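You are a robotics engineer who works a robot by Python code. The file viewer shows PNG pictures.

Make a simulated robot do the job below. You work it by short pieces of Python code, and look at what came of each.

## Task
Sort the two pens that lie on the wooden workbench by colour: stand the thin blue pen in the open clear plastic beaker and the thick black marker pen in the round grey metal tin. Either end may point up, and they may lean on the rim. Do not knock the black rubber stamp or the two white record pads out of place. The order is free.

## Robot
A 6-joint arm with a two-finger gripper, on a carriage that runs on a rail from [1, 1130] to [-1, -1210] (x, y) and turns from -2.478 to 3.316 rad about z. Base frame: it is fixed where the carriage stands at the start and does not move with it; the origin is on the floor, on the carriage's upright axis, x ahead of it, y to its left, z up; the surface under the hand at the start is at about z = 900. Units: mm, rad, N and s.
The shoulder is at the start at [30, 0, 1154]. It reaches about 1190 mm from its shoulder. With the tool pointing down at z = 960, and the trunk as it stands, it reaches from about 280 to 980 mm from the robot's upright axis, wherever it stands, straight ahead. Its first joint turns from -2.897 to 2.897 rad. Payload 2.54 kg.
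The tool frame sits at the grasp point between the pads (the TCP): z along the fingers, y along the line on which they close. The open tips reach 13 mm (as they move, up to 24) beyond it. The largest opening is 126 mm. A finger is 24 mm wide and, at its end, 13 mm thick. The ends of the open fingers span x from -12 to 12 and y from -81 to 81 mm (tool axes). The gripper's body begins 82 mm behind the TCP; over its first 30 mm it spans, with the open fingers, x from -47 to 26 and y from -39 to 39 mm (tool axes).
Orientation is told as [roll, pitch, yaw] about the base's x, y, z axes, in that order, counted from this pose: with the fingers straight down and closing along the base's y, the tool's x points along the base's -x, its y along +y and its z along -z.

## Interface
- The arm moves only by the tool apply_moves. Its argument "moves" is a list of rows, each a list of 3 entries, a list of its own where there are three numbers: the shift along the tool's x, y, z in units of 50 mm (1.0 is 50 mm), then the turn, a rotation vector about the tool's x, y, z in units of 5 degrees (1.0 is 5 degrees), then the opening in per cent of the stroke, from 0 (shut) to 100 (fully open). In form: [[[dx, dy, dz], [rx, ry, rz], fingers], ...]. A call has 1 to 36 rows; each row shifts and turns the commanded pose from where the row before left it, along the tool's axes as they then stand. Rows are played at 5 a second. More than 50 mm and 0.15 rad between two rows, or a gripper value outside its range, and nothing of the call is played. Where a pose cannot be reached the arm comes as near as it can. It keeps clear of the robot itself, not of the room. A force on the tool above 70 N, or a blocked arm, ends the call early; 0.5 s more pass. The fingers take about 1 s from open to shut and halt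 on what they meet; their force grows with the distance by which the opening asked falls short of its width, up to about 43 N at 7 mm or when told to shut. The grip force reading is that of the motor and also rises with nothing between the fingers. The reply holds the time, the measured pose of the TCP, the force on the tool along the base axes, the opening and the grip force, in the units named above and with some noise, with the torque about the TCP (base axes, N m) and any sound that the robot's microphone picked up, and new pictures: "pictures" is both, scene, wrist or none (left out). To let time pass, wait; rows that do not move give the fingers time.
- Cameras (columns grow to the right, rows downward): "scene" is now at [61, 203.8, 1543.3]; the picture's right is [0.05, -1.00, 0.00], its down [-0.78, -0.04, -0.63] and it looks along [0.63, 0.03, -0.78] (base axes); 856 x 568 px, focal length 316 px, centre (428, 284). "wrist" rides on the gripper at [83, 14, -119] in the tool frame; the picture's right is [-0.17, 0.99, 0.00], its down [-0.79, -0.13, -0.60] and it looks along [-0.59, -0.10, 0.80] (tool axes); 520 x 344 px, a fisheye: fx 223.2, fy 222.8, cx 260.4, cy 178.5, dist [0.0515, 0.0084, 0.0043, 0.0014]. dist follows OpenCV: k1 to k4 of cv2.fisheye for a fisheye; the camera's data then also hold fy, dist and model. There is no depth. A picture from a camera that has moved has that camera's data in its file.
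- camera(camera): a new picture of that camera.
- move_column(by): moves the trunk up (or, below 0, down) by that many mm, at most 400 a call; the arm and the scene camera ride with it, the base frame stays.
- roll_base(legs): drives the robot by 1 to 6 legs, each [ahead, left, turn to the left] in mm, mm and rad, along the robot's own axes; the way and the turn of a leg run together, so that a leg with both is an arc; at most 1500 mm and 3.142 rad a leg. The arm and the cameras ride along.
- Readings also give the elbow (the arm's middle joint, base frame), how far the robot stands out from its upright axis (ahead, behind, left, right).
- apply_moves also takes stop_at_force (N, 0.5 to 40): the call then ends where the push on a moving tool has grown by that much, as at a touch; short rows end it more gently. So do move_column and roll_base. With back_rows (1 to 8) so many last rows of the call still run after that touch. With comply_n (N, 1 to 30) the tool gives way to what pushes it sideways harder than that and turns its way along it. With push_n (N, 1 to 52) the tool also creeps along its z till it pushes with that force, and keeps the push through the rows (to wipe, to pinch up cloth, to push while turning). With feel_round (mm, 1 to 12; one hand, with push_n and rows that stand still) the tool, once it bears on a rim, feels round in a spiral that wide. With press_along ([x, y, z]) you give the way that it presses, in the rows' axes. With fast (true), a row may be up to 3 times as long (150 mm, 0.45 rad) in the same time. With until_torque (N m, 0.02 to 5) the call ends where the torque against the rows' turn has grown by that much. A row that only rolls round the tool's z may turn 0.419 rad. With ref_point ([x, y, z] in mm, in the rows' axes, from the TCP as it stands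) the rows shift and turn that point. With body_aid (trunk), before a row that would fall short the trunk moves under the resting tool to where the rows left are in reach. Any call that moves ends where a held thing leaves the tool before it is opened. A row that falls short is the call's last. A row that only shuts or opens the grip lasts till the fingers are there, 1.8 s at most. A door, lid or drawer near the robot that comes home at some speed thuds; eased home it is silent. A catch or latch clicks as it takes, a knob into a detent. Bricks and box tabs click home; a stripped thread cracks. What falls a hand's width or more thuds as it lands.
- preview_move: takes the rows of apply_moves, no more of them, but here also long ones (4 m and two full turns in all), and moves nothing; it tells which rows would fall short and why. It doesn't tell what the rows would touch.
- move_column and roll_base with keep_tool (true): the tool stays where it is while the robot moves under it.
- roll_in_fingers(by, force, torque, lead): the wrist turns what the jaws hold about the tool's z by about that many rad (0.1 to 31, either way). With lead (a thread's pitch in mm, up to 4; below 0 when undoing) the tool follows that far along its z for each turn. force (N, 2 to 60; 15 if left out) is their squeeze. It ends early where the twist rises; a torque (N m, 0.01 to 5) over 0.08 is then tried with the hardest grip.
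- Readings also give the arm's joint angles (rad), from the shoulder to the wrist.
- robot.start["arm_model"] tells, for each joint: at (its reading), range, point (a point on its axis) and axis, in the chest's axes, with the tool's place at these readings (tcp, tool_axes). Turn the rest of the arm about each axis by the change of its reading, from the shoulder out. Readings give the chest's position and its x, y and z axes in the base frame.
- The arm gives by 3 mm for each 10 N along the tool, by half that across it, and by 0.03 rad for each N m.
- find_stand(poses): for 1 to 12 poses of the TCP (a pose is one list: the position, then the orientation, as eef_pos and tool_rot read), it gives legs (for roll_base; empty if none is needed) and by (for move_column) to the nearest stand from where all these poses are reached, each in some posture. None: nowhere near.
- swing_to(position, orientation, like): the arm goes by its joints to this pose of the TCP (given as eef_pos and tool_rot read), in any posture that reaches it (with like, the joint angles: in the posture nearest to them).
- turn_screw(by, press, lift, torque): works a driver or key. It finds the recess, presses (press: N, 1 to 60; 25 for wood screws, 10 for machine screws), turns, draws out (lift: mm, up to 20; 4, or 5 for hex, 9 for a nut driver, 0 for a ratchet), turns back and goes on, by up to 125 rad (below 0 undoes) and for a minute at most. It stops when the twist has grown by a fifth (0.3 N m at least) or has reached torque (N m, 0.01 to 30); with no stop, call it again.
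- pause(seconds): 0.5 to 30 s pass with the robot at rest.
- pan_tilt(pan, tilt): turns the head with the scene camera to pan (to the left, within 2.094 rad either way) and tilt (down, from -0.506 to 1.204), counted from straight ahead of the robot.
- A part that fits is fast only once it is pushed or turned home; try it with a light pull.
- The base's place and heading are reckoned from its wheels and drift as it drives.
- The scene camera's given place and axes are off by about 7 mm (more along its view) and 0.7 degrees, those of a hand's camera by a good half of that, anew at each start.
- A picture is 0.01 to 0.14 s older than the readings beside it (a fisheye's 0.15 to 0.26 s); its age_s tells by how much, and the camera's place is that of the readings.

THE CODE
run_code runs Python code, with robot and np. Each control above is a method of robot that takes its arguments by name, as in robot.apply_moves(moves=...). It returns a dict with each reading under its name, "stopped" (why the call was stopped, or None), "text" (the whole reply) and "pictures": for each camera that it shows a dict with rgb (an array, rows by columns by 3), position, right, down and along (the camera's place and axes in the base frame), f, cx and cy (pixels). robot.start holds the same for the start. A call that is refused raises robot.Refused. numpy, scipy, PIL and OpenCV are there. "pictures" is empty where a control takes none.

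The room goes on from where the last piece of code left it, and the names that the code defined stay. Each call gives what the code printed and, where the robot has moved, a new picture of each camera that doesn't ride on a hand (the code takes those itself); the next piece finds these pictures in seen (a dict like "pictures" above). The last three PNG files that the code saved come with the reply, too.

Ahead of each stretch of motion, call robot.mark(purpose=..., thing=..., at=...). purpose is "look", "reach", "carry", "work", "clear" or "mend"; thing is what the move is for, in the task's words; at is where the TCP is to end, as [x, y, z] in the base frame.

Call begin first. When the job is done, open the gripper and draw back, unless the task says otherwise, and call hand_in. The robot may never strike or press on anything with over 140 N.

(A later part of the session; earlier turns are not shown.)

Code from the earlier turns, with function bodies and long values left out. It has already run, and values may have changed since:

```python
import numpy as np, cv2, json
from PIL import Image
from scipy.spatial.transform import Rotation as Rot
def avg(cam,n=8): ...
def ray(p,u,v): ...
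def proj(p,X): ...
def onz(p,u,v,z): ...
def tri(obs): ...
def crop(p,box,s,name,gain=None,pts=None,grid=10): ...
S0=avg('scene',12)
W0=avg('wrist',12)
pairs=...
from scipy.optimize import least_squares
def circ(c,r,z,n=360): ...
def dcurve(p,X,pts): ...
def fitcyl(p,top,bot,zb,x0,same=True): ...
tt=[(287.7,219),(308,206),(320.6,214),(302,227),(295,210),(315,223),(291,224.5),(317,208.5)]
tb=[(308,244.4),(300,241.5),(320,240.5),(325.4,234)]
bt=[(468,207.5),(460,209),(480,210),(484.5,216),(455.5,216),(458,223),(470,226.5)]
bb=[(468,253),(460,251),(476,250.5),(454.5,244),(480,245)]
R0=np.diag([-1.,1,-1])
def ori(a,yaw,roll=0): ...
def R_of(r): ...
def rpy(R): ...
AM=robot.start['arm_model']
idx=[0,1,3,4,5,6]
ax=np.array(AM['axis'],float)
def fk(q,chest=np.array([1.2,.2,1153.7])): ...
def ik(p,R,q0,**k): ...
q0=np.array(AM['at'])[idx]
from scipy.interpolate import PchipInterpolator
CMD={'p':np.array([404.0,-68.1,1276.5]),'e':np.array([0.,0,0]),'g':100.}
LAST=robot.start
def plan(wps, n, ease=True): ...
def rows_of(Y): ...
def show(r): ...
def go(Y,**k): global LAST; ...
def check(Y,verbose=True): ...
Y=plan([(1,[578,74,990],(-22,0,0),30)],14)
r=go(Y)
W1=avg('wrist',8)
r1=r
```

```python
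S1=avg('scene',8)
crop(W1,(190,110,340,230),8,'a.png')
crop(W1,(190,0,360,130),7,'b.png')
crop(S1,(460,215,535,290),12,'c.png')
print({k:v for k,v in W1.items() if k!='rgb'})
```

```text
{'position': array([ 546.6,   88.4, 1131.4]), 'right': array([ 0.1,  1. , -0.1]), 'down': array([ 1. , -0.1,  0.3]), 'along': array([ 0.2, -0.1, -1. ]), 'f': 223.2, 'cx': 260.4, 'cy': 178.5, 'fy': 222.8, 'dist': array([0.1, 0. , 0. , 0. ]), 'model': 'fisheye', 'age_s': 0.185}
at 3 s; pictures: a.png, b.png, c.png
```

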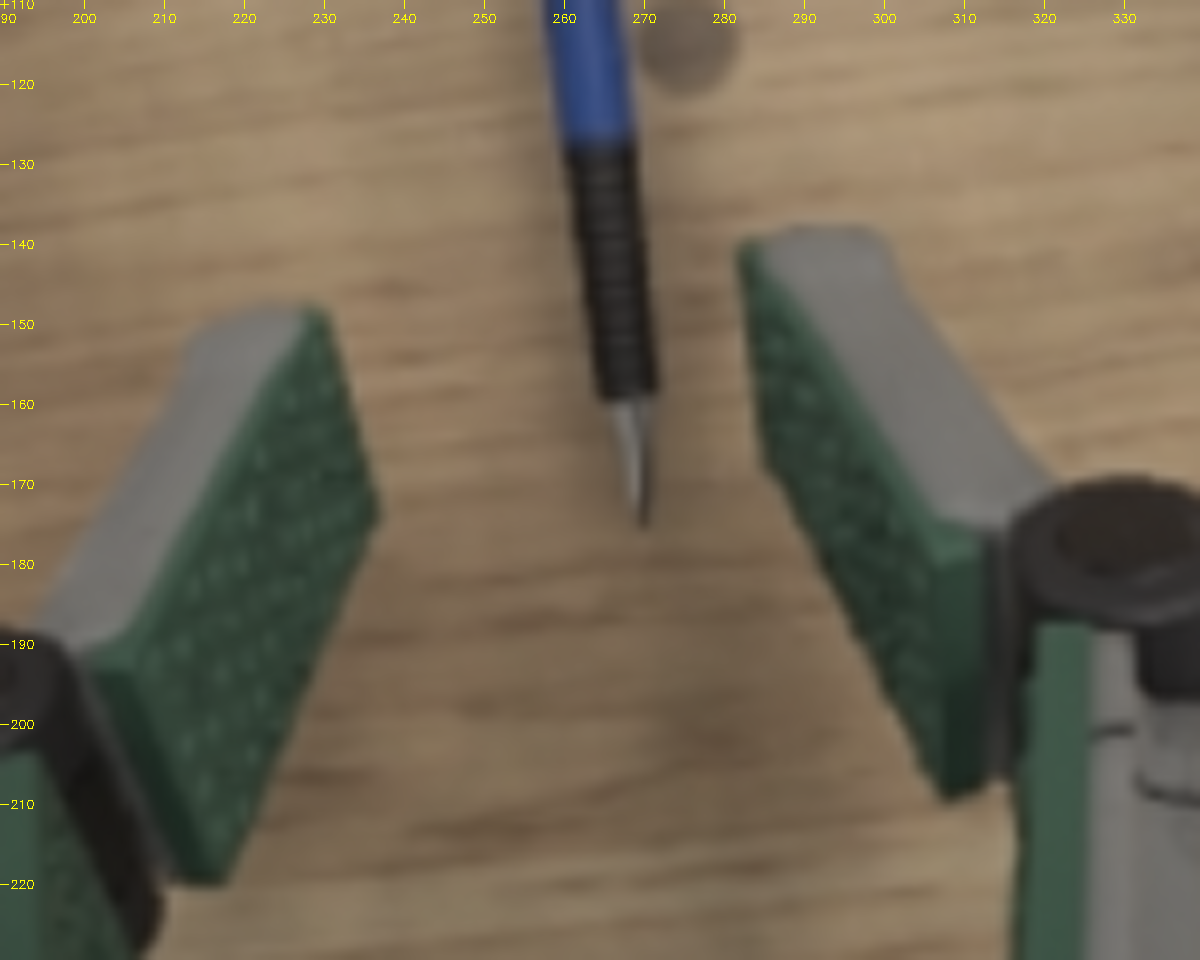

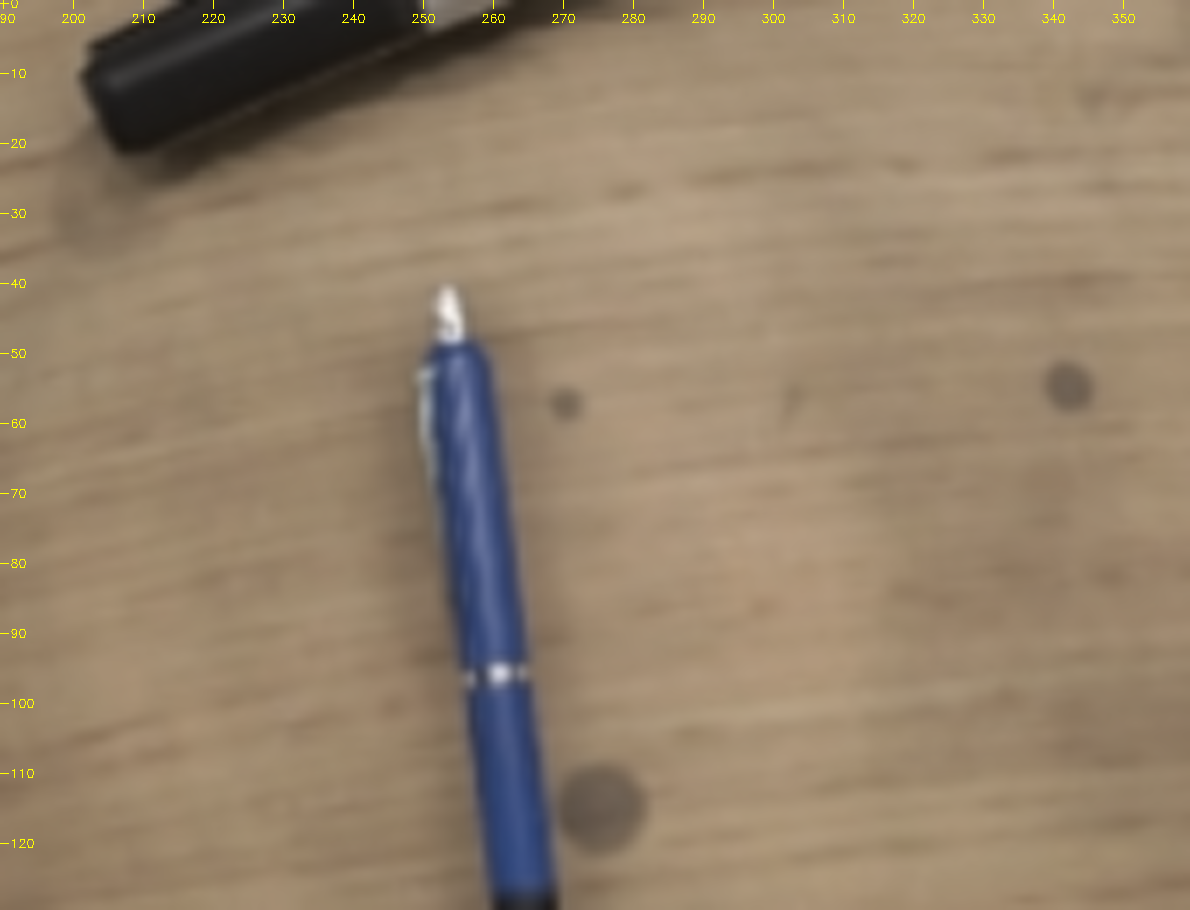

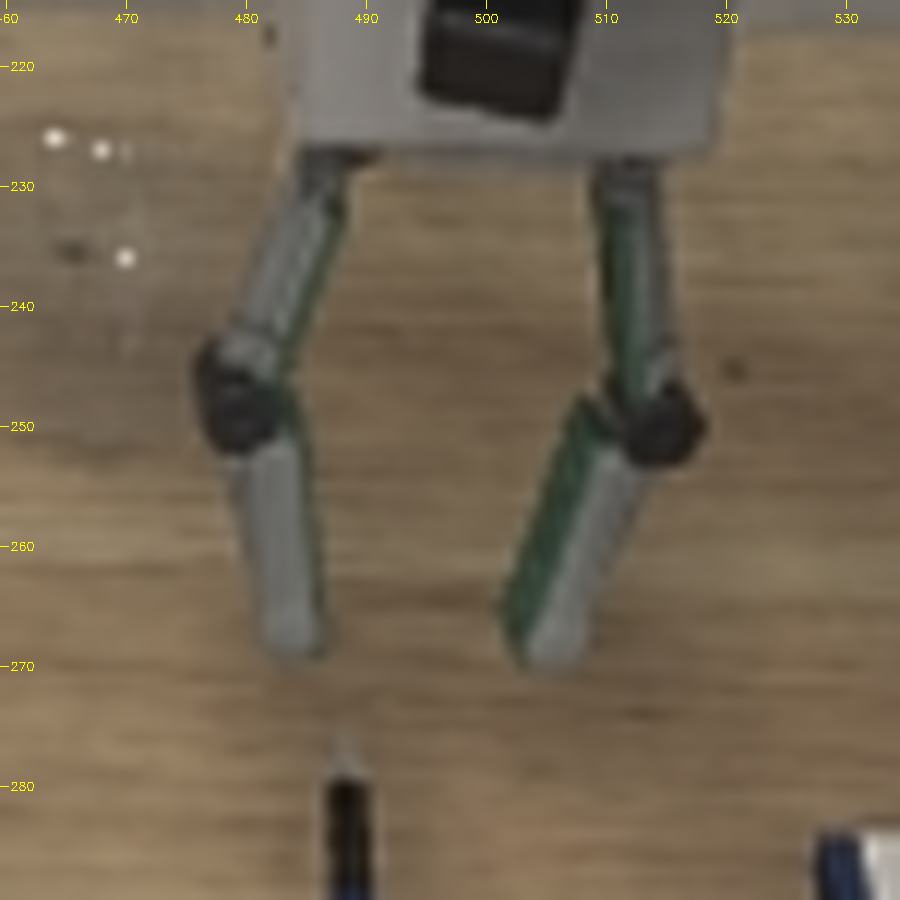

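```python
def toolpt(p,r,u,v,axis=0,val=12):
    R=R_of(r);o=R.T@(p['position']-np.array(r['eef_pos']));d=R.T@ray(p,u,v)
    return o+d*(val-o[axis])/d[axis]
for nm,u,v,x in [('Ltip+',230,148.3,11),('Ltip-',237,174,-11),('Lroot+',205.5,191,11),('Lroot-',218,220,-11),('Rtip+',282,140,11),('Rtip-',285,167,-11),('Rroot+',306,177,11),('Rroot-',307.5,209.5,-11),('Rkn',330.5,177,15),('Lkn',185,196,15)]:
    print(nm,toolpt(W1,r1,u,v,0,x))
for nm,u,v,x in [('Ltip+',162,166,11),('Ltip-',174,190,-11),('Lroot+',156.5,209,11),('Lroot-',173,233.5,-11),('Rtip+',356.5,137.5,11),('Rtip-',354.5,164,-11),('Rroot+',362,181,11),('Rroot-',357,213,-11),('Rkn',386.5,186.5,15),('Lkn',136.5,217,15)]:
    print('open',nm,toolpt(W0,robot.start,u,v,0,x))
w1={'knot1':(275.5,115.2),'knot2':(342.3,54.8),'knot3':(270.5,57.3),'pen_btn':(253.3,40.3),'pen_blk_end':(267.9,159.2),'pen_blk_blue':(264.4,127.3),'pen_tip':(269.8,175.5),'mk_cap':(203.5,14)}
for k,a in w1.items():
    print(k,*tri([(W0,*pairs[k][1]),(W1,*a)]),onz(W1,*a,900 if 'knot' in k else 905))
print('dia',onz(W1,260.8,135,905)-onz(W1,269.8,134,905))
```

```text
Ltip+ [ 11.  -20.2  17.9]
Ltip- [-11.  -20.1  17. ]
Lroot+ [ 11.  -29.1 -27.2]
Lroot- [-11.  -28.2 -28.8]
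Rtip+ [11.  16.7 18.5]
Rtip- [-11.   16.3  17.4]
Rroot+ [ 11.   25.6 -26.8]
Rroot- [-11.   25.3 -28.9]
Rkn [ 15.   36.7 -34.7]
Lkn [ 15.  -38.  -34.4]
open Ltip+ [ 11.  -70.8   9.8]
open Ltip- [-11.  -69.6   8.4]
open Lroot+ [ 11.  -56.  -37.1]
open Lroot- [-11.  -55.9 -36.3]
open Rtip+ [11.  67.6 10. ]
open Rtip- [-11.   67.9  10.6]
open Rroot+ [ 11.   53.9 -35.3]
open Rroot- [-11.   53.4 -36.4]
open Rkn [ 15.   61.8 -46.4]
open Lkn [ 15.  -63.  -46.4]
knot1 [541.5  89.8 891.8] [0.6, 0.6] [541.4  90.2 900. ]
knot2 [485.2 169.  894.7] [1.0, 1.0] [486.4 168.2 900. ]
knot3 [480.   93.2 894.3] [1.1, 1.1] [481.2  94.1 900. ]
pen_btn [461.6  78.1 902.2] [1.8, 1.8] [461.8  79.8 905. ]
pen_blk_end [586.5  75.1 899. ] [1.0, 1.0] [584.8  76.2 905. ]
pen_blk_blue [553.   75.8 901.3] [1.7, 1.7] [551.9  77.4 905. ]
pen_tip [604.6  75.4 893.7] [0.4, 0.4] [602.2  75.7 905. ]
mk_cap [421.2  31.9 905.2] [1.5, 1.5] [420.3  33.1 905. ]
dia [-0.3 -9.1  0. ]
at 3 s; pictures: none, as the robot has not moved
```

```python
def ortho(p,z=900,x0=200,x1=860,y0=-180,y1=700,res=1.0):
    xs=np.arange(x0,x1,res);ys=np.arange(y0,y1,res);X,Yy=np.meshgrid(xs,ys,indexing='ij')
    q=proj(p,np.c_[X.ravel(),Yy.ravel(),np.full(X.size,z)]).reshape(*X.shape,2).astype(np.float32)
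    return cv2.remap(np.array(p['rgb'],np.float32),q[...,0],q[...,1],cv2.INTER_CUBIC)
def wood(o):
    r,g,b=o[...,0],o[...,1],o[...,2]
    return (r>75)&(r-b>10)&(r>g+3)&(g>b)&(r-g<45)
def match(pa,pb,h=22,sr=20,step=30):
    A=ortho(pa);B=ortho(pb);ma=wood(A);mb=wood(B)
    f=lambda o:(lambda g:cv2.GaussianBlur(g,(0,0),1.8)-cv2.GaussianBlur(g,(0,0),7))(o.mean(2))
    A=f(A);B=f(B);out=[]
    for i in range(h+sr,A.shape[0]-h-sr,step):
        for j in range(h+sr,A.shape[1]-h-sr,step):
            if ma[i-h-6:i+h+7,j-h-6:j+h+7].mean()<.995: continue
            m=cv2.matchTemplate(B[i-h-sr:i+h+sr+1,j-h-sr:j+h+sr+1],A[i-h:i+h+1,j-h:j+h+1],cv2.TM_CCOEFF_NORMED)
            a,b=np.unravel_index(m.argmax(),m.shape)
            if m.max()<.85 or not(0<a<2*sr and 0<b<2*sr): continue
            ii,jj=i+a-sr,j+b-sr
            if mb[ii-h:ii+h+1,jj-h:jj+h+1].mean()<.995: continue
            da=(m[a-1,b]-m[a+1,b])/2/(m[a-1,b]-2*m[a,b]+m[a+1,b]);db=(m[a,b-1]-m[a,b+1])/2/(m[a,b-1]-2*m[a,b]+m[a,b+1])
            out.append(np.r_[proj(pa,[200+i,-180+j,900])[0],proj(pb,[200+ii+da,-180+jj+db,900])[0]])
    return np.array(out)
W0['r']=robot.start;W1['r']=r1
M=[(W0,W1,match(W0,W1)),(S0,W1,match(S0,W1)),(S0,W0,match(S0,W0))]
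print([len(m[2]) for m in M])
def fix(p,x,views):
    q=dict(p)
    if 'r' in p:
        R=R_of(p['r']);dt=R@x[6:9];rv=R@x[9:12]
        for i,v in enumerate(views):
            if v is p: dt=dt+x[15+6*i:18+6*i];rv=rv+x[18+6*i:21+6*i]
    else: dt=x[:3];rv=x[3:6]
    D=Rot.from_rotvec(np.radians(rv)).as_matrix()
    q['position']=p['position']+dt
    for k in('right','down','along'): q[k]=D@p[k]
    return q
def rays(p,uv):
    if p.get('model')=='fisheye':
        K=np.array([[p['f'],0,p['cx']],[0,p['fy'],p['cy']],[0,0,1]])
        xy=cv2.fisheye.undistortPoints(np.ascontiguousarray(uv[None],float),K,np.array(p['dist'],float))[0]
    else: xy=(uv-[p['cx'],p['cy']])/p['f']
    return xy[:,:1]*p['right']+xy[:,1:]*p['down']+p['along']
def T(r,pt): return np.array(r['eef_pos'])+R_of(r)@np.array(pt,float)
def ba(M,views):
    def f(x):
        z=900+x[12];res=[]
        for pa,pb,m in M:
            a=fix(pa,x,views);b=fix(pb,x,views)
            da=rays(a,m[:,:2]);db=rays(b,m[:,2:])
            Xa=a['position']+da*((z-a['position'][2])/da[:,2:]);Xb=b['position']+db*((z-b['position'][2])/db[:,2:])
            res.append(((Xa-Xb)[:,:2]/[.7,1.2]).ravel())
        zt=21+x[13];xt=11+x[14]
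        w0=fix(W0,x,views);w1_=fix(W1,x,views);s=fix(S0,x,views)
        for cam,r,pt,uv in [(w1_,r1,(xt,-18.3,zt),(230,148.3)),(w1_,r1,(-xt,-18.3,zt),(237,174)),(w1_,r1,(xt,18.3,zt),(282,140)),(w1_,r1,(-xt,18.3,zt),(285,167)),
            (w0,robot.start,(xt,-69.5,12.5),(162,166)),(w0,robot.start,(-xt,-69.5,12.5),(174,190)),(w0,robot.start,(xt,69.5,12.5),(356.5,137.5)),(w0,robot.start,(-xt,69.5,12.5),(354.5,164)),
            (s,r1,(xt,18.3,zt),(486.7,269.3)),(s,r1,(xt,-18.3,zt),(502.6,270)),(s,robot.start,(xt,-69.5,12.5),(704,226.5)),(s,robot.start,(-xt,-69.5,12.5),(696,215))]:
            res.append((proj(cam,T(r,pt))[0]-uv)/1.0)
        res+= [x[:3]/6,x[3:6]/.6,x[6:9]/3,x[9:12]/.35,[x[12]/10,x[13]/2,x[14]/1]]
        for i in range(len(views)): res+=[x[15+6*i:18+6*i]/.8,x[18+6*i:21+6*i]/.15]
        return np.concatenate(res)
    r=least_squares(f,np.zeros(15+6*len(views)),loss='soft_l1')
    sd=np.sqrt(np.diag(np.linalg.inv(r.jac.T@r.jac)))
    with np.printoptions(precision=2): print(r.x,'\nsd',sd[:15],'rms',np.sqrt((r.fun**2).mean()))
    return r.x
VIEWS=[W0,W1];XC=ba(M,VIEWS);ZB=900+XC[12]
F=lambda p:fix(p,XC,VIEWS)
for k,a in w1.items(): print(k,*tri([(F(W0),*pairs[k][1]),(F(W1),*a),(F(S0),*pairs[k][0])]),onz(F(W1),*a,ZB+(0 if 'knot' in k else 5)))
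for k in('mk_tail','mk_mid','mk_cap'): print(k,*tri([(F(W0),*pairs[k][1]),(F(S0),*pairs[k][0])]))
print('tin',fitcyl(F(S0),tt,tb,ZB,[750,570,40,80]));print('beaker',fitcyl(F(S0),bt,bb,ZB,[750,120,38,100,35],False))
print('tinW',fitcyl(F(W0),[(484,162.7),(488,167),(472,184.6),(467.6,178),(475,166.5),(483,178)],[(456,166),(461,156),(468,152)],ZB,[750,570,40,80]))
print('cap',tri([(F(S0),396.8,171.5),(F(W0),450,220.5)]))
```

```text
[63, 74, 186]
[-4.9  -0.13 -0.7   0.17  0.57  0.58  1.25  0.66  1.3  -0.22 -0.13 -0.28
 -5.38 -0.34  0.36  0.14  0.08 -0.03  0.    0.03  0.06 -0.24 -0.03  0.03
  0.03 -0.05 -0.03] 
sd [1.19 1.67 1.24 0.07 0.07 0.18 0.85 0.67 0.87 0.13 0.13 0.2  1.3  1.29
 0.35] rms 1.0489085323568903
knot1 [539.9  92.5 894.2] [0.4, 0.3, 0.3] [540.1  92.3 894.6]
knot2 [483.7 171.7 894.6] [0.1, 0.1, 0.0] [483.7 171.8 894.6]
knot3 [478.9  95.9 894.7] [0.3, 0.2, 0.1] [478.7  96.1 894.6]
pen_btn [459.9  81.2 899.3] [2.0, 1.0, 1.3] [459.   81.4 899.6]
pen_blk_end [584.4  78.2 901.8] [0.4, 0.3, 0.5] [584.4  78.  899.6]
pen_blk_blue [551.6  79.1 902.5] [1.2, 0.8, 0.9] [550.9  79.2 899.6]
pen_tip [601.3  78.  899.4] [1.4, 1.0, 0.4] [602.2  77.6 899.6]
mk_cap [420.6  33.9 906.1] [0.4, 1.5, 1.2] [417.1  33.8 899.6]
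mk_tail [387.7 167.5 906.7] [0.5, 0.5]
mk_mid [409.   82.3 907.2] [0.6, 0.6]
mk_cap [420.3  33.1 907.3] [0.3, 0.3]
tin (array([740.6, 596.2,  45. ,  64.1]), np.float64(0.6828525100822891))
beaker (array([722. , 131.7,  39.7,  98.5,  37.2]), np.float64(0.6594188760117928))
tinW (array([736. , 597.5,  44.8,  66.8]), np.float64(0.3966878122509291))
cap (array([ 689.3,  311.8, 1141.4]), [0.3, 0.3])
at 3 s; pictures: none, as the robot has not moved
```

```python
def fk(q,chest=np.array([1.2,.2,1153.7])):
    A=np.array(AM['point'],float);d=q-np.array(AM['at'])[idx];h=np.array([0.1797,0.9837,0])
    rv=lambda a,t:Rot.from_rotvec(np.array(a,float)*t).as_matrix()
    R1=rv([0,0,-1],d[0]);el=A[1]+R1@rv(h,d[1])@(A[3]-A[1]);fe=el+R1@rv(h,d[2])@(A[4]-A[3]);wc=fe+R1@(A[5]-A[4])
    R=R1@rv(ax[4],d[3])@rv(ax[5],d[4])@rv(ax[6],d[5])
    return wc+R@(np.array(AM['tcp'])-A[5])+chest,R@np.array(AM['tool_axes']).T,[el+chest,fe+chest,wc+chest]
print(fk(np.array(r1['joint angles'])[idx])[0])
poses={'pick':([579,78.2,918],(0,-1.4,0)),'above':([715,130,1135],(75,11,0)),'put75':([715,130,1019],(75,11,0)),'put72':([717,130,1019],(72,11,0)),'mkB':([393,147,919],(0,103,0)),'mkA':([415,52,919],(0,-77,0)),'mkB20':([393,147,921],(-20,103,0)),'tin':([735,595,1010],(65,40,0))}
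for k,(p,e) in poses.items():
    print(k,np.degrees(ik(np.array(p,float),ori(*e),np.array(r1['joint angles'])[idx])),robot.preview_move(moves=rows_of([np.r_[p,e,30]]))['text'])
print(robot.find_stand(poses=[list(map(float,p))+rpy(ori(*e)).tolist() for p,e in poses.values()])['text'])
```

```text
[578.6  74.8 989.2]
pick [ -8.1  35.4 152.    0.   90.    9.5] every row is in reach
above [-10.6  23.7 152.8   1.4  15.   -1.4] every row is in reach
put75 [-10.6  41.9 170.2   1.4  15.   -1.4] would fall short: row 1 (row 1: joint 3 at its end (1 is at the shoulder); short by 10.0 mm and 0.122 rad; the last pose is in reach with the trunk moved by -50.0 mm; with body_aid the robot looks for a place from which the rows are in reach)
put72 [-10.6  40.1 168.    1.3  18.   -1.3] every row is in reach
mkB [-22.1  25.8 166.6   0.   90.  -80.9] every row is in reach
mkA [ -7.7  25.7 166.9   0.   90.   84.7] every row is in reach
mkB20 [-33.3  29.1 166.9 -18.8  96.8 -70.9] every row is in reach
tin [-40.3  51.5 141.4  -0.6  25.    0.6] every row is in reach
legs: []
by: -100.0
at 3 s; pictures: scene
```

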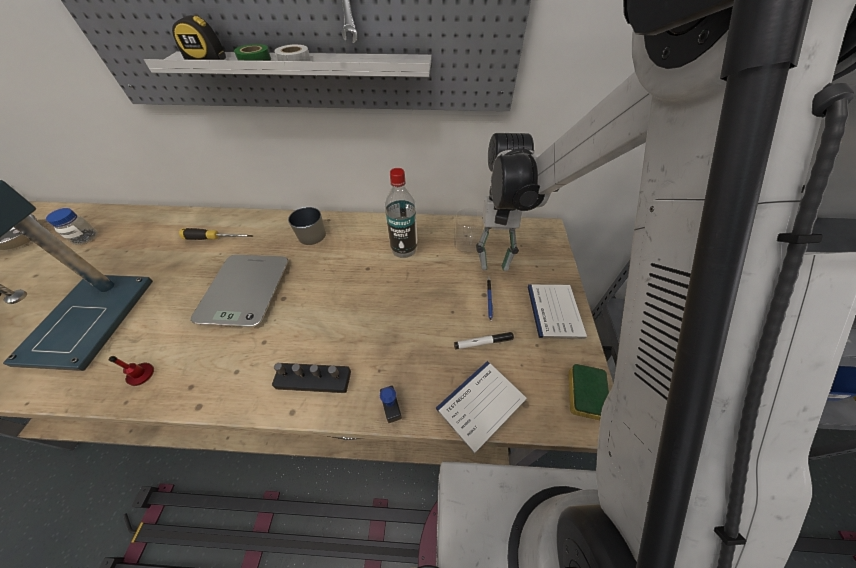

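```python
robot.mark(purpose='reach',thing='thin blue pen',at=[578,78,919])
Y=plan([(1,[578,77.6,929],(0,-1.4,0),24)],7)
r=go(Y)
W2=avg('wrist',8);W2['r']=r
Image.fromarray(W2['rgb'].astype(np.uint8)).resize((1300,860),Image.LANCZOS).save('w.png')
crop(W2,(200,90,320,200),8,'a.png',pts=proj(F(W2),[[551.2,79.2,ZB+4.7],[584.4,78.1,ZB+4.7],[602,77.7,ZB+4.7]]))
```

```text
{'stopped': None, 'time': 5.4, 'eef_pos': [579.2, 77.1, 929.0], 'tool_rot': [0.001, -0.001, -0.025], 'contact_force': [-0.4, 0.9, -0.5], 'torque': [-0.01, 0.02, 0.0], 'grip_width': 28.2, 'gripper_force': 0.0, 'joint angles': [-0.14, 0.595, 0.0, 2.628, 0.002, 1.569, 0.164], 'chest position': [1.2, 0.2, 1153.7]}
cmd {'p': array([578. ,  77.6, 929. ]), 'e': array([ 0. , -1.4,  0. ]), 'g': np.float64(24.0)}
at 5 s; pictures: scene, w.png, a.png
```

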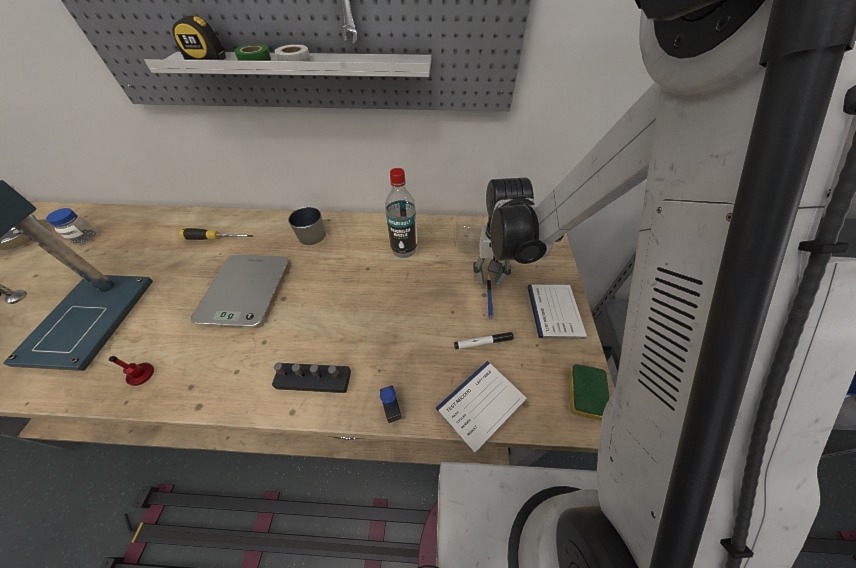

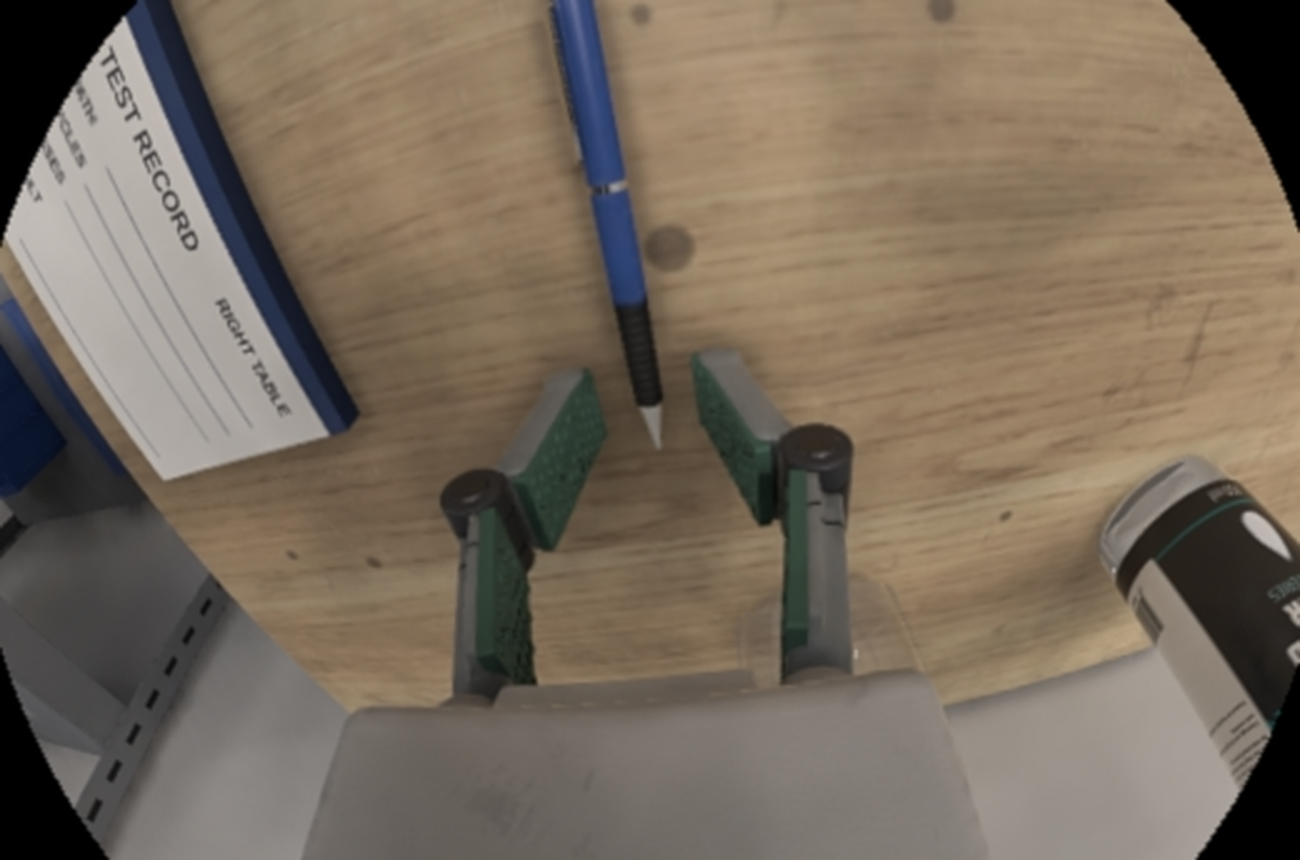

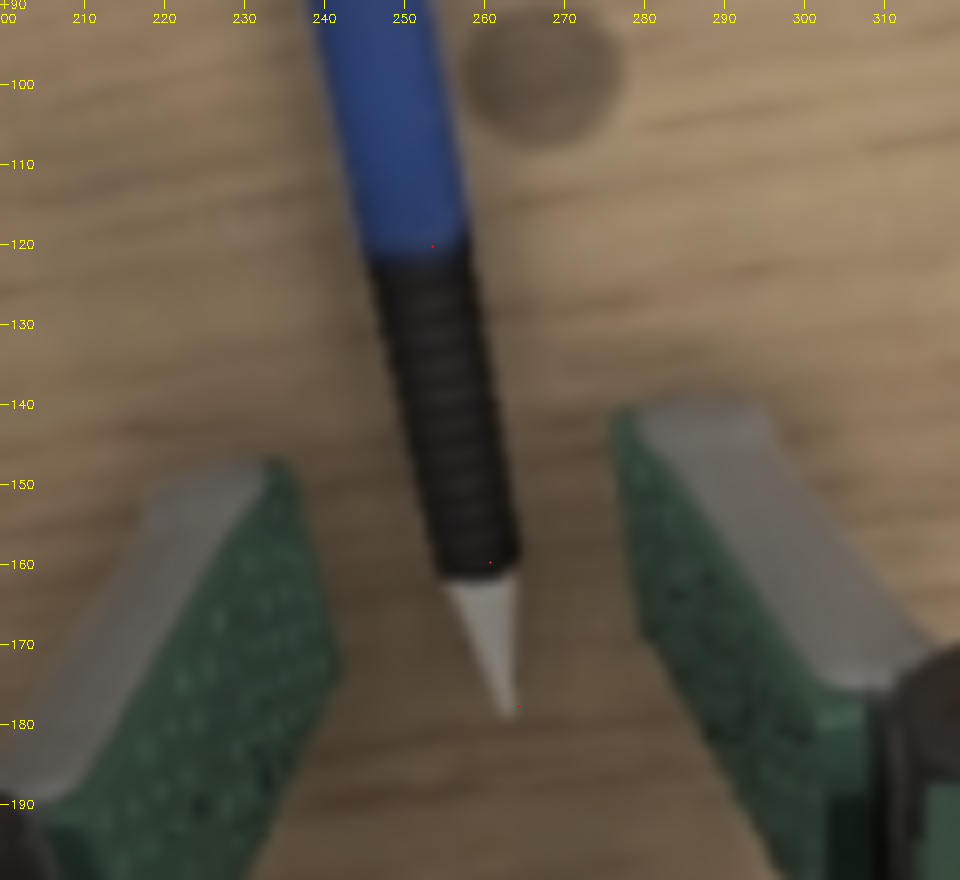

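```python
def sync(r):
    e=np.degrees(r['tool_rot']);CMD['p']=np.array(r['eef_pos'],float)
Y=plan([(1,[578,77.6,914],(0,-1.4,0),24)],8,ease=False)
r=go(Y,stop_at_force=3)
print(r['text'])
if r['stopped']: sync(r)
W3=avg('wrist',4);W3['r']=r
crop(W3,(200,90,320,200),8,'a.png')
```

```text
{'stopped': "stopped in row 5: the force on the tool changed by as much as was asked; the commanded pose now lies on the row's line, as far along as the tool got", 'time': 7.0, 'eef_pos': [577.5, 76.8, 924.6], 'tool_rot': [-0.001, 0.0, -0.025], 'contact_force': [-0.1, 0.4, -0.3], 'torque': [0.02, 0.0, 0.01], 'grip_width': 28.2, 'gripper_force': 0.0, 'joint angles': [-0.14, 0.607, 0.0, 2.641, 0.0, 1.571, 0.164], 'chest position': [1.2, 0.2, 1153.7]}
cmd {'p': array([578. ,  77.6, 914. ]), 'e': array([ 0. , -1.4,  0. ]), 'g': np.float64(24.0)}
time: 7.0
eef_pos: [577.5, 76.8, 924.6]
tool_rot: [-0.001, 0.0, -0.025]
contact_force: [-0.1, 0.4, -0.3]
torque: [0.02, 0.0, 0.01]
grip_width: 28.2
gripper_force: 0.0
joint angles: [-0.14, 0.607, 0.0, 2.641, 0.0, 1.571, 0.164]
elbow: [282.8, 36.1, 1523.1]
joints allow a turn about the tool's z of: [2.793, -3.142]
trunk travel left (down, up): [-374.0, 116.0]
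robot x, y, heading: [-1.1, 1.1, -0.005]
stands out: [625.0, 238.0, 1360.0, 1440.0]
chest position: [1.2, 0.2, 1153.7]
chest axes: [[1.0, 0.0, 0.0], [0.0, 1.0, 0.0], [0.0, 0.0, 1.0]]
head pan, tilt: [0.047, 0.894]
stopped in row 5: the force on the tool changed by as much as was asked; the commanded pose now lies on the row's line, as far along as the tool got
at 7 s; pictures: scene, a.png
```

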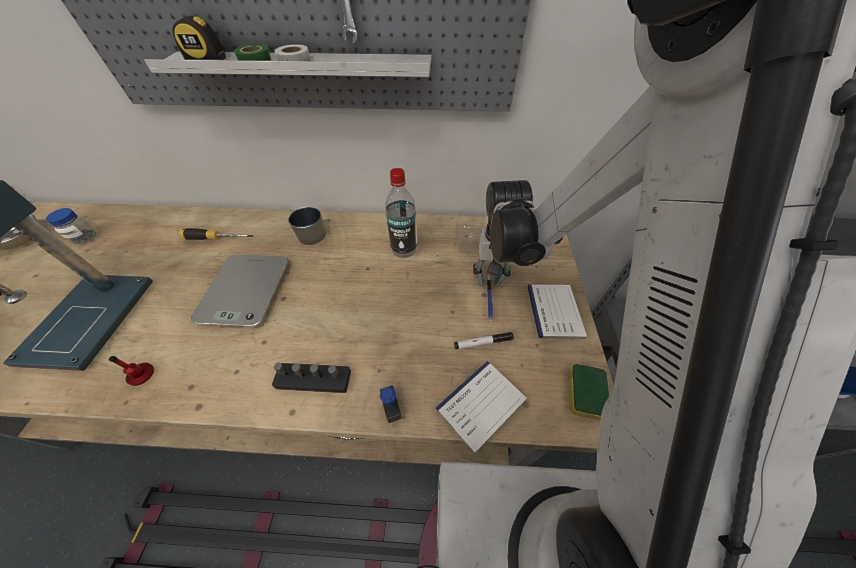

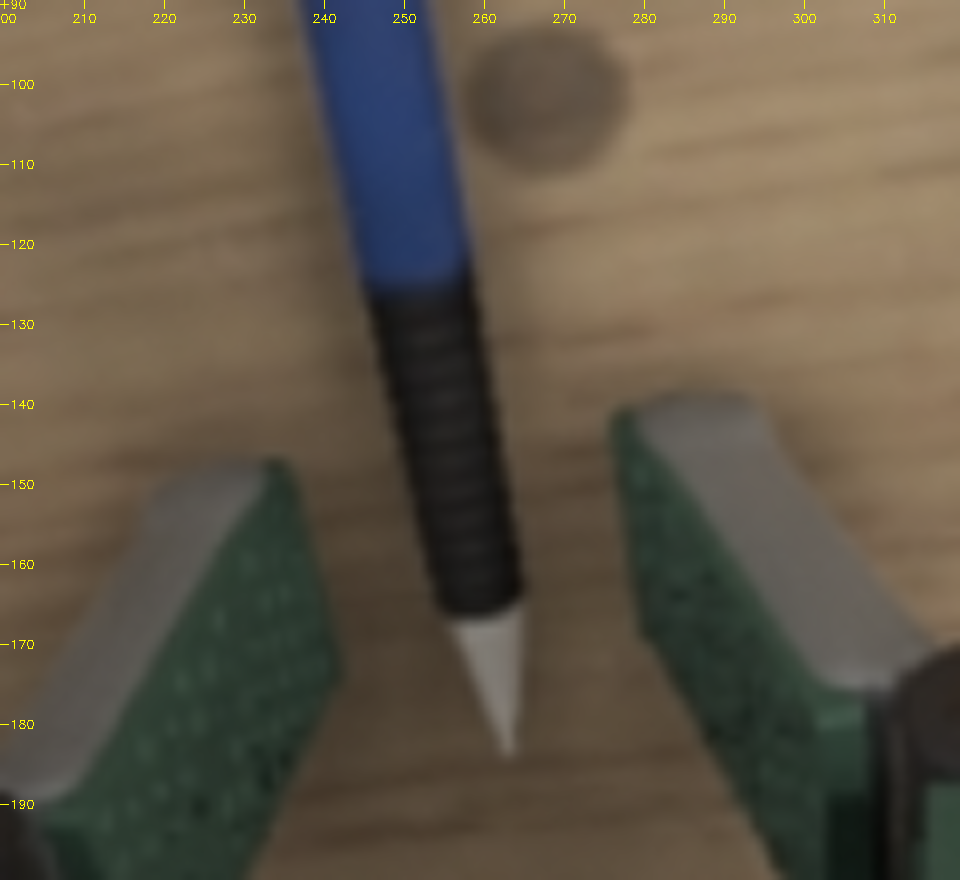

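```python
M+= [(W1,W2,match(W1,W2,step=20)),(W0,W2,match(W0,W2)),(W1,W3,match(W1,W3,step=20))]
print([len(m[2]) for m in M])
VIEWS=[W0,W1,W2,W3];XC=ba(M,VIEWS);ZB=900+XC[12]
print(tri([(F(W1),275.5,115.2),(F(W3),267.8,102.2)]),tri([(F(W1),269.8,175.5),(F(W3),263,184)]))
print('raw',tri([(W1,275.5,115.2),(W3,267.8,102.2)]),tri([(W1,269.8,175.5),(W3,263,184)]))
for p in VIEWS:
    R=R_of(p['r']);print(R.T@(p['position']-p['r']['eef_pos']),100*R.T@p['along'])
d=W3['rgb'].mean(2)
crop(W3,(205,120,315,185),10,'a.png',gain=3)
crop(W2,(205,120,315,185),10,'b.png',gain=3)
```

```text
[63, 74, 186, 89, 32, 85]
[-3.82 -1.37 -1.25  0.19  0.59  0.63  0.95  1.09  1.87 -0.25 -0.05 -0.39
 -3.59  0.75  0.41  0.01 -0.32  0.25  0.   -0.04  0.01 -1.15 -0.65  1.47
 -0.02 -0.12 -0.07  0.72  0.19 -0.11 -0.01  0.02  0.05  0.31  1.2  -1.07
  0.05  0.14  0.07] 
sd [1.19 1.62 1.21 0.07 0.07 0.17 0.77 0.65 0.94 0.09 0.1  0.19 1.21 1.28
 0.36] rms 1.0899130155507755
(array([539.2,  92. , 896.2]), [0.1, 0.1]) (array([600.7,  77.6, 903.1]), [0.0, 0.0])
raw (array([541.2,  89.3, 895.7]), [0.9, 0.9]) (array([601.8,  74.7, 905.8]), [1.0, 1.0])
[  82.6   14.2 -119.3] [-58.9  -9.9  80.2]
[  82.3   13.2 -119.6] [-59.   -9.7  80.2]
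[  84.4   14.1 -118.6] [-58.9  -9.8  80.2]
[  82.9   13.1 -118.7] [-59.1  -9.7  80.1]
at 7 s; pictures: a.png, b.png
```

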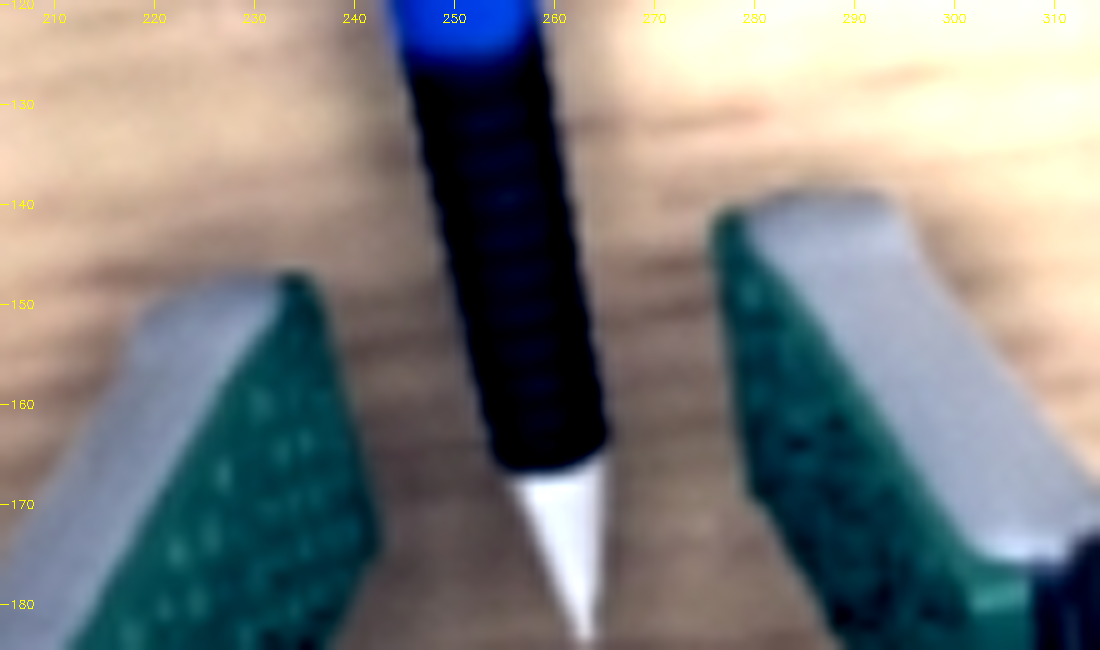

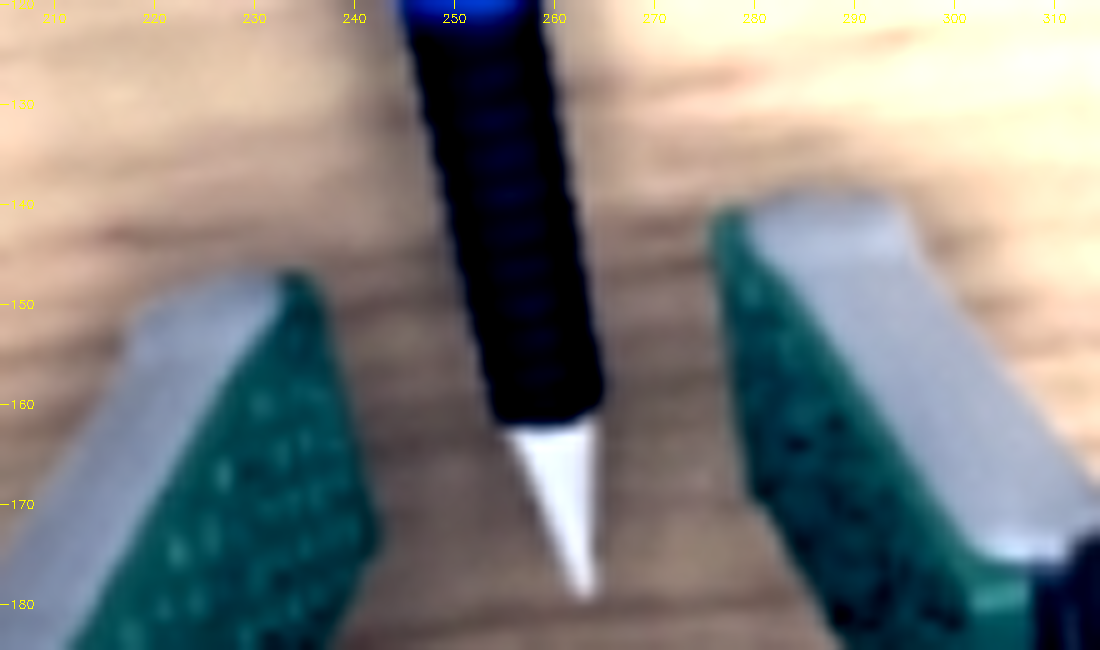

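```python
CMD['p']=np.array([578,77.6,924.3])
Y=np.array([[578,77.6,z,0,-1.4,0,24] for z in (923.3,922.3,922.3,922.3)])
r=go(Y);print(r['text'])
```

```text
{'stopped': None, 'time': 7.8, 'eef_pos': [577.5, 76.8, 924.6], 'tool_rot': [-0.001, 0.0, -0.025], 'contact_force': [0.4, 1.0, 6.1], 'torque': [-0.09, -0.01, 0.0], 'grip_width': 28.2, 'gripper_force': 0.0, 'joint angles': [-0.14, 0.607, 0.0, 2.641, 0.0, 1.571, 0.164], 'chest position': [1.0, 0.2, 1153.8]}
cmd {'p': array([578. ,  77.6, 922.3]), 'e': array([ 0. , -1.4,  0. ]), 'g': np.float64(24.0)}
time: 7.8
eef_pos: [577.5, 76.8, 924.6]
tool_rot: [-0.001, 0.0, -0.025]
contact_force: [0.4, 1.0, 6.1]
mean force: [0.58, 0.22, 5.24]
torque: [-0.09, -0.01, 0.0]
grip_width: 28.2
gripper_force: 0.0
joint angles: [-0.14, 0.607, 0.0, 2.641, 0.0, 1.571, 0.164]
elbow: [282.8, 36.1, 1523.1]
joints allow a turn about the tool's z of: [2.793, -3.142]
trunk travel left (down, up): [-374.0, 116.0]
robot x, y, heading: [-1.1, 1.1, -0.005]
stands out: [625.0, 238.0, 1360.0, 1440.0]
chest position: [1.0, 0.2, 1153.8]
chest axes: [[1.0, 0.0, 0.0002], [0.0, 1.0, 0.0], [-0.0002, 0.0, 1.0]]
head pan, tilt: [0.047, 0.894]
at 8 s; pictures: scene
```

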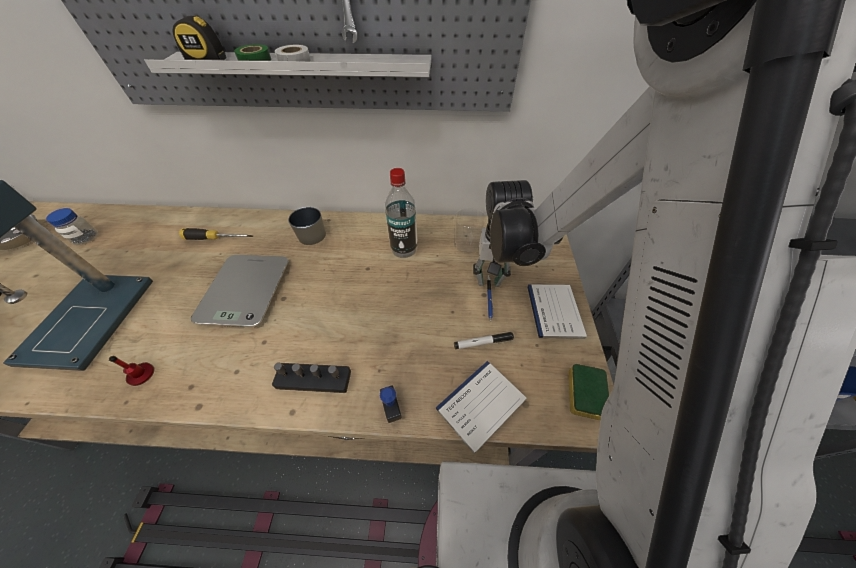

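```python
ZB=900.5
Y=np.array([[578,77.6,922.6,0,-1.4,0,g] for g in (16,9,0,0,0)])
r=go(Y);print(r['text'])
W4=avg('wrist',4);W4['r']=r
crop(W4,(180,0,340,220),4,'a.png',grid=20)
```

```text
{'stopped': None, 'time': 9.8, 'eef_pos': [577.3, 77.2, 923.0], 'tool_rot': [-0.001, 0.0, -0.025], 'contact_force': [0.0, -0.1, 3.2], 'torque': [0.02, 0.03, -0.01], 'grip_width': 7.4, 'gripper_force': 43.5, 'joint angles': [-0.14, 0.609, 0.0, 2.642, 0.0, 1.571, 0.164], 'chest position': [1.1, 0.2, 1153.7]}
cmd {'p': array([578. ,  77.6, 922.6]), 'e': array([ 0. , -1.4,  0. ]), 'g': np.float64(0.0)}
time: 9.8
eef_pos: [577.3, 77.2, 923.0]
tool_rot: [-0.001, 0.0, -0.025]
contact_force: [0.0, -0.1, 3.2]
mean force: [0.16, -0.03, 3.19]
torque: [0.02, 0.03, -0.01]
grip_width: 7.4
gripper_force: 43.5
joint angles: [-0.14, 0.609, 0.0, 2.642, 0.0, 1.571, 0.164]
elbow: [281.5, 37.9, 1520.9]
joints allow a turn about the tool's z of: [2.793, -3.142]
trunk travel left (down, up): [-374.0, 116.0]
robot x, y, heading: [-1.1, 1.1, -0.005]
stands out: [626.0, 238.0, 1360.0, 1440.0]
chest position: [1.1, 0.2, 1153.7]
chest axes: [[1.0, 0.0, 0.0001], [0.0, 1.0, 0.0], [-0.0001, 0.0, 1.0]]
head pan, tilt: [0.047, 0.894]
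at 10 s; pictures: scene, a.png
```

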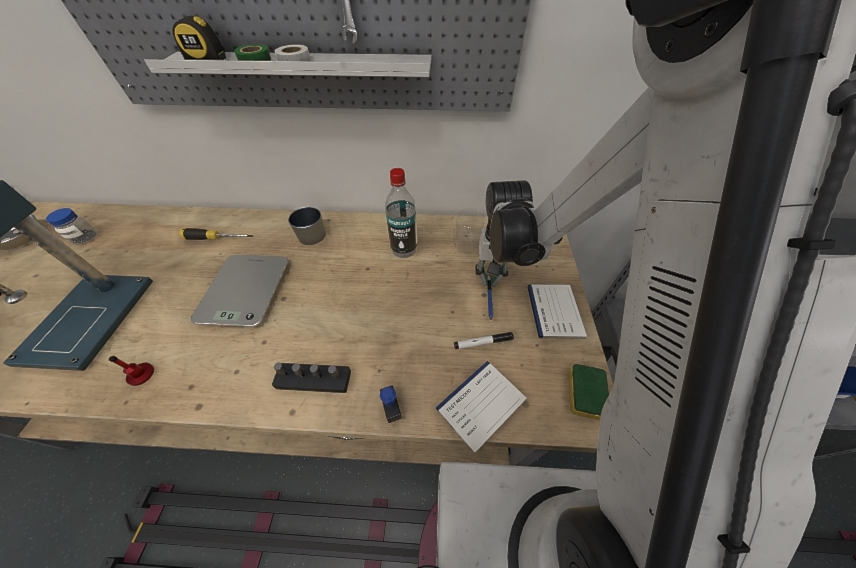

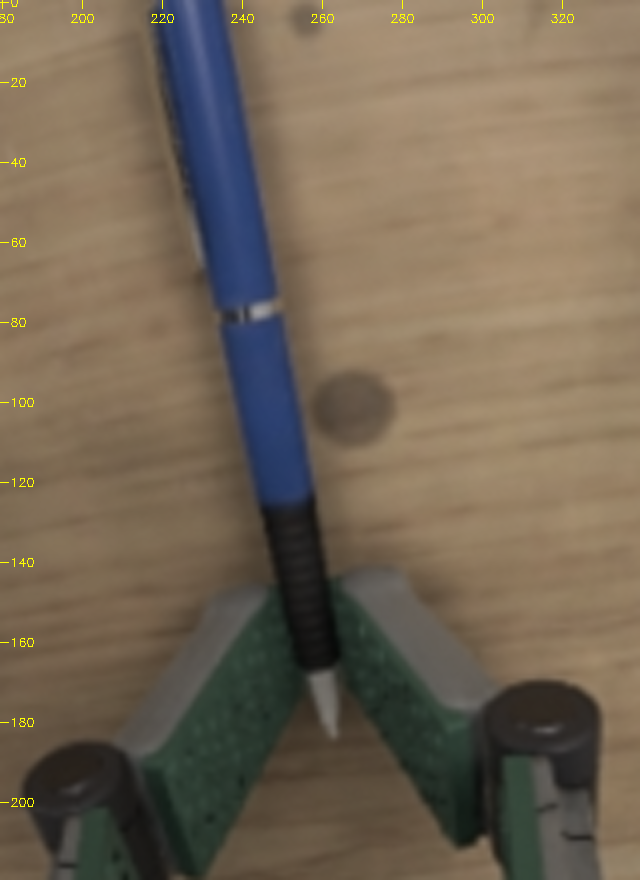

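```python
robot.mark(purpose='carry',thing='thin blue pen',at=[728,134,1023])
Y=plan([(1,[582,79,985],(6,0,0),0)],5)
r=go(Y)
W5=avg('wrist',4);W5['r']=r
crop(W5,(180,0,340,220),4,'a.png',grid=20)
Y=plan([(.5,[635,100,1105],(45,6,0),0),(1,[726,133,1143],(75,11,0),0)],17)
check(Y,False)
for y in Y: print(y[:4], y[:3]+ori(*y[3:6])@[117,0,18])
```

```text
{'stopped': 'stopped in row 5: the held thing left the tool; the commanded pose is now the measured one', 'time': 11.7, 'eef_pos': [583.8, 78.5, 983.9], 'tool_rot': [-0.002, -0.104, 0.002], 'contact_force': [0.5, -0.1, 0.3], 'torque': [0.03, -0.02, 0.02], 'grip_width': 0.2, 'gripper_force': 34.1, 'joint angles': [-0.148, 0.454, 0.0, 2.527, -0.014, 1.468, 0.147], 'chest position': [1.2, 0.2, 1153.7]}
cmd {'p': array([582.,  79., 985.]), 'e': array([6., 0., 0.]), 'g': np.float64(0.0)}
max step 23.565238038036266 7.295404035727971
every row is in reach
[583.1  79.5 990.    7.4] [469.4  79.1 957.2]
[584.7  80.2 996.9   9.2] [472.1  79.2 960.4]
[ 587.2   81.2 1007.    12. ] [476.5  79.5 965.1]
[ 591.2   82.9 1021.2   15.9] [483.6  80.1 971.8]
[ 597.1   85.3 1039.2   21.1] [494.4  81.2 980.4]
[ 605.2   88.5 1059.8   27.3] [509.7  83.1 990.2]
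[ 615.7   92.6 1080.5   34.3] [529.4  86.1 999.8]
[ 628.2   97.4 1098.2   41.5] [ 552.8   90.2 1007.3]
[ 642.2  102.7 1110.9   48.4] [ 578.5   95.4 1011.4]
[ 657.8  108.5 1121.8   54.9] [ 605.7  101.6 1015.7]
[ 673.7  114.3 1130.6   60.6] [ 632.4  108.1 1019.8]
[ 688.6  119.7 1136.6   65.2] [ 656.3  114.4 1022.8]
[ 701.2  124.2 1140.2   68.8] [ 676.   119.8 1024.6]
[ 711.   127.7 1142.    71.4] [ 690.9  124.  1025.3]
[ 717.9  130.1 1142.7   73.1] [ 701.3  127.  1025.5]
[ 722.6  131.8 1142.9   74.2] [ 708.3  129.  1025.5]
[ 726.  133. 1143.   75.] [ 713.3  130.5 1025.3]
at 12 s; pictures: scene, a.png
```

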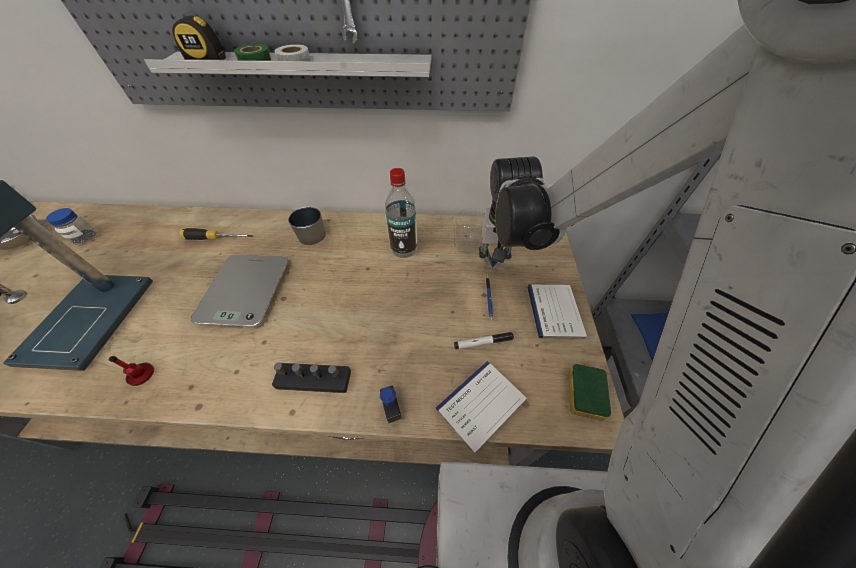

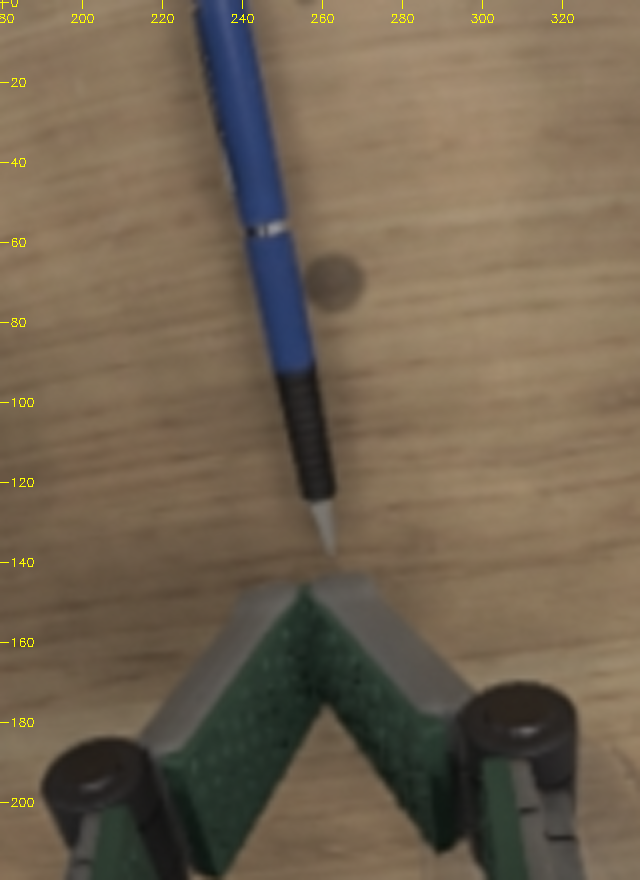

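```python
print(r['text'])
def syncfull(r):
    e=np.degrees(r['tool_rot']);CMD['p']=np.array(r['eef_pos'],float);CMD['e']=np.array([-e[1],e[2],e[0]])
syncfull(r)
def gam(p):
    q=dict(p);q['rgb']=255*(np.clip(p['rgb'],0,255)/150)**.6;return q
W5=avg('wrist',12);W5['r']=r;r5=r
crop(gam(W4),(225,120,295,195),13,'a.png')
crop(gam(W5),(225,120,295,195),13,'b.png')
S5=avg('scene',12)
crop(S5,(468,235,520,325),11,'c.png')
```

```text
time: 11.7
eef_pos: [583.8, 78.5, 983.9]
tool_rot: [-0.002, -0.104, 0.002]
contact_force: [0.5, -0.1, 0.3]
torque: [0.03, -0.02, 0.02]
grip_width: 0.2
gripper_force: 34.1
joint angles: [-0.148, 0.454, 0.0, 2.527, -0.014, 1.468, 0.147]
elbow: [225.1, 29.6, 1555.2]
joints allow a turn about the tool's z of: [2.793, -3.142]
trunk travel left (down, up): [-374.0, 116.0]
robot x, y, heading: [-1.1, 1.1, -0.005]
stands out: [619.0, 238.0, 1360.0, 1440.0]
chest position: [1.2, 0.2, 1153.7]
chest axes: [[1.0, 0.0, 0.0], [0.0, 1.0, 0.0], [0.0, 0.0, 1.0]]
head pan, tilt: [0.047, 0.894]
stopped in row 5: the held thing left the tool; the commanded pose is now the measured one
at 12 s; pictures: a.png, b.png, c.png
```

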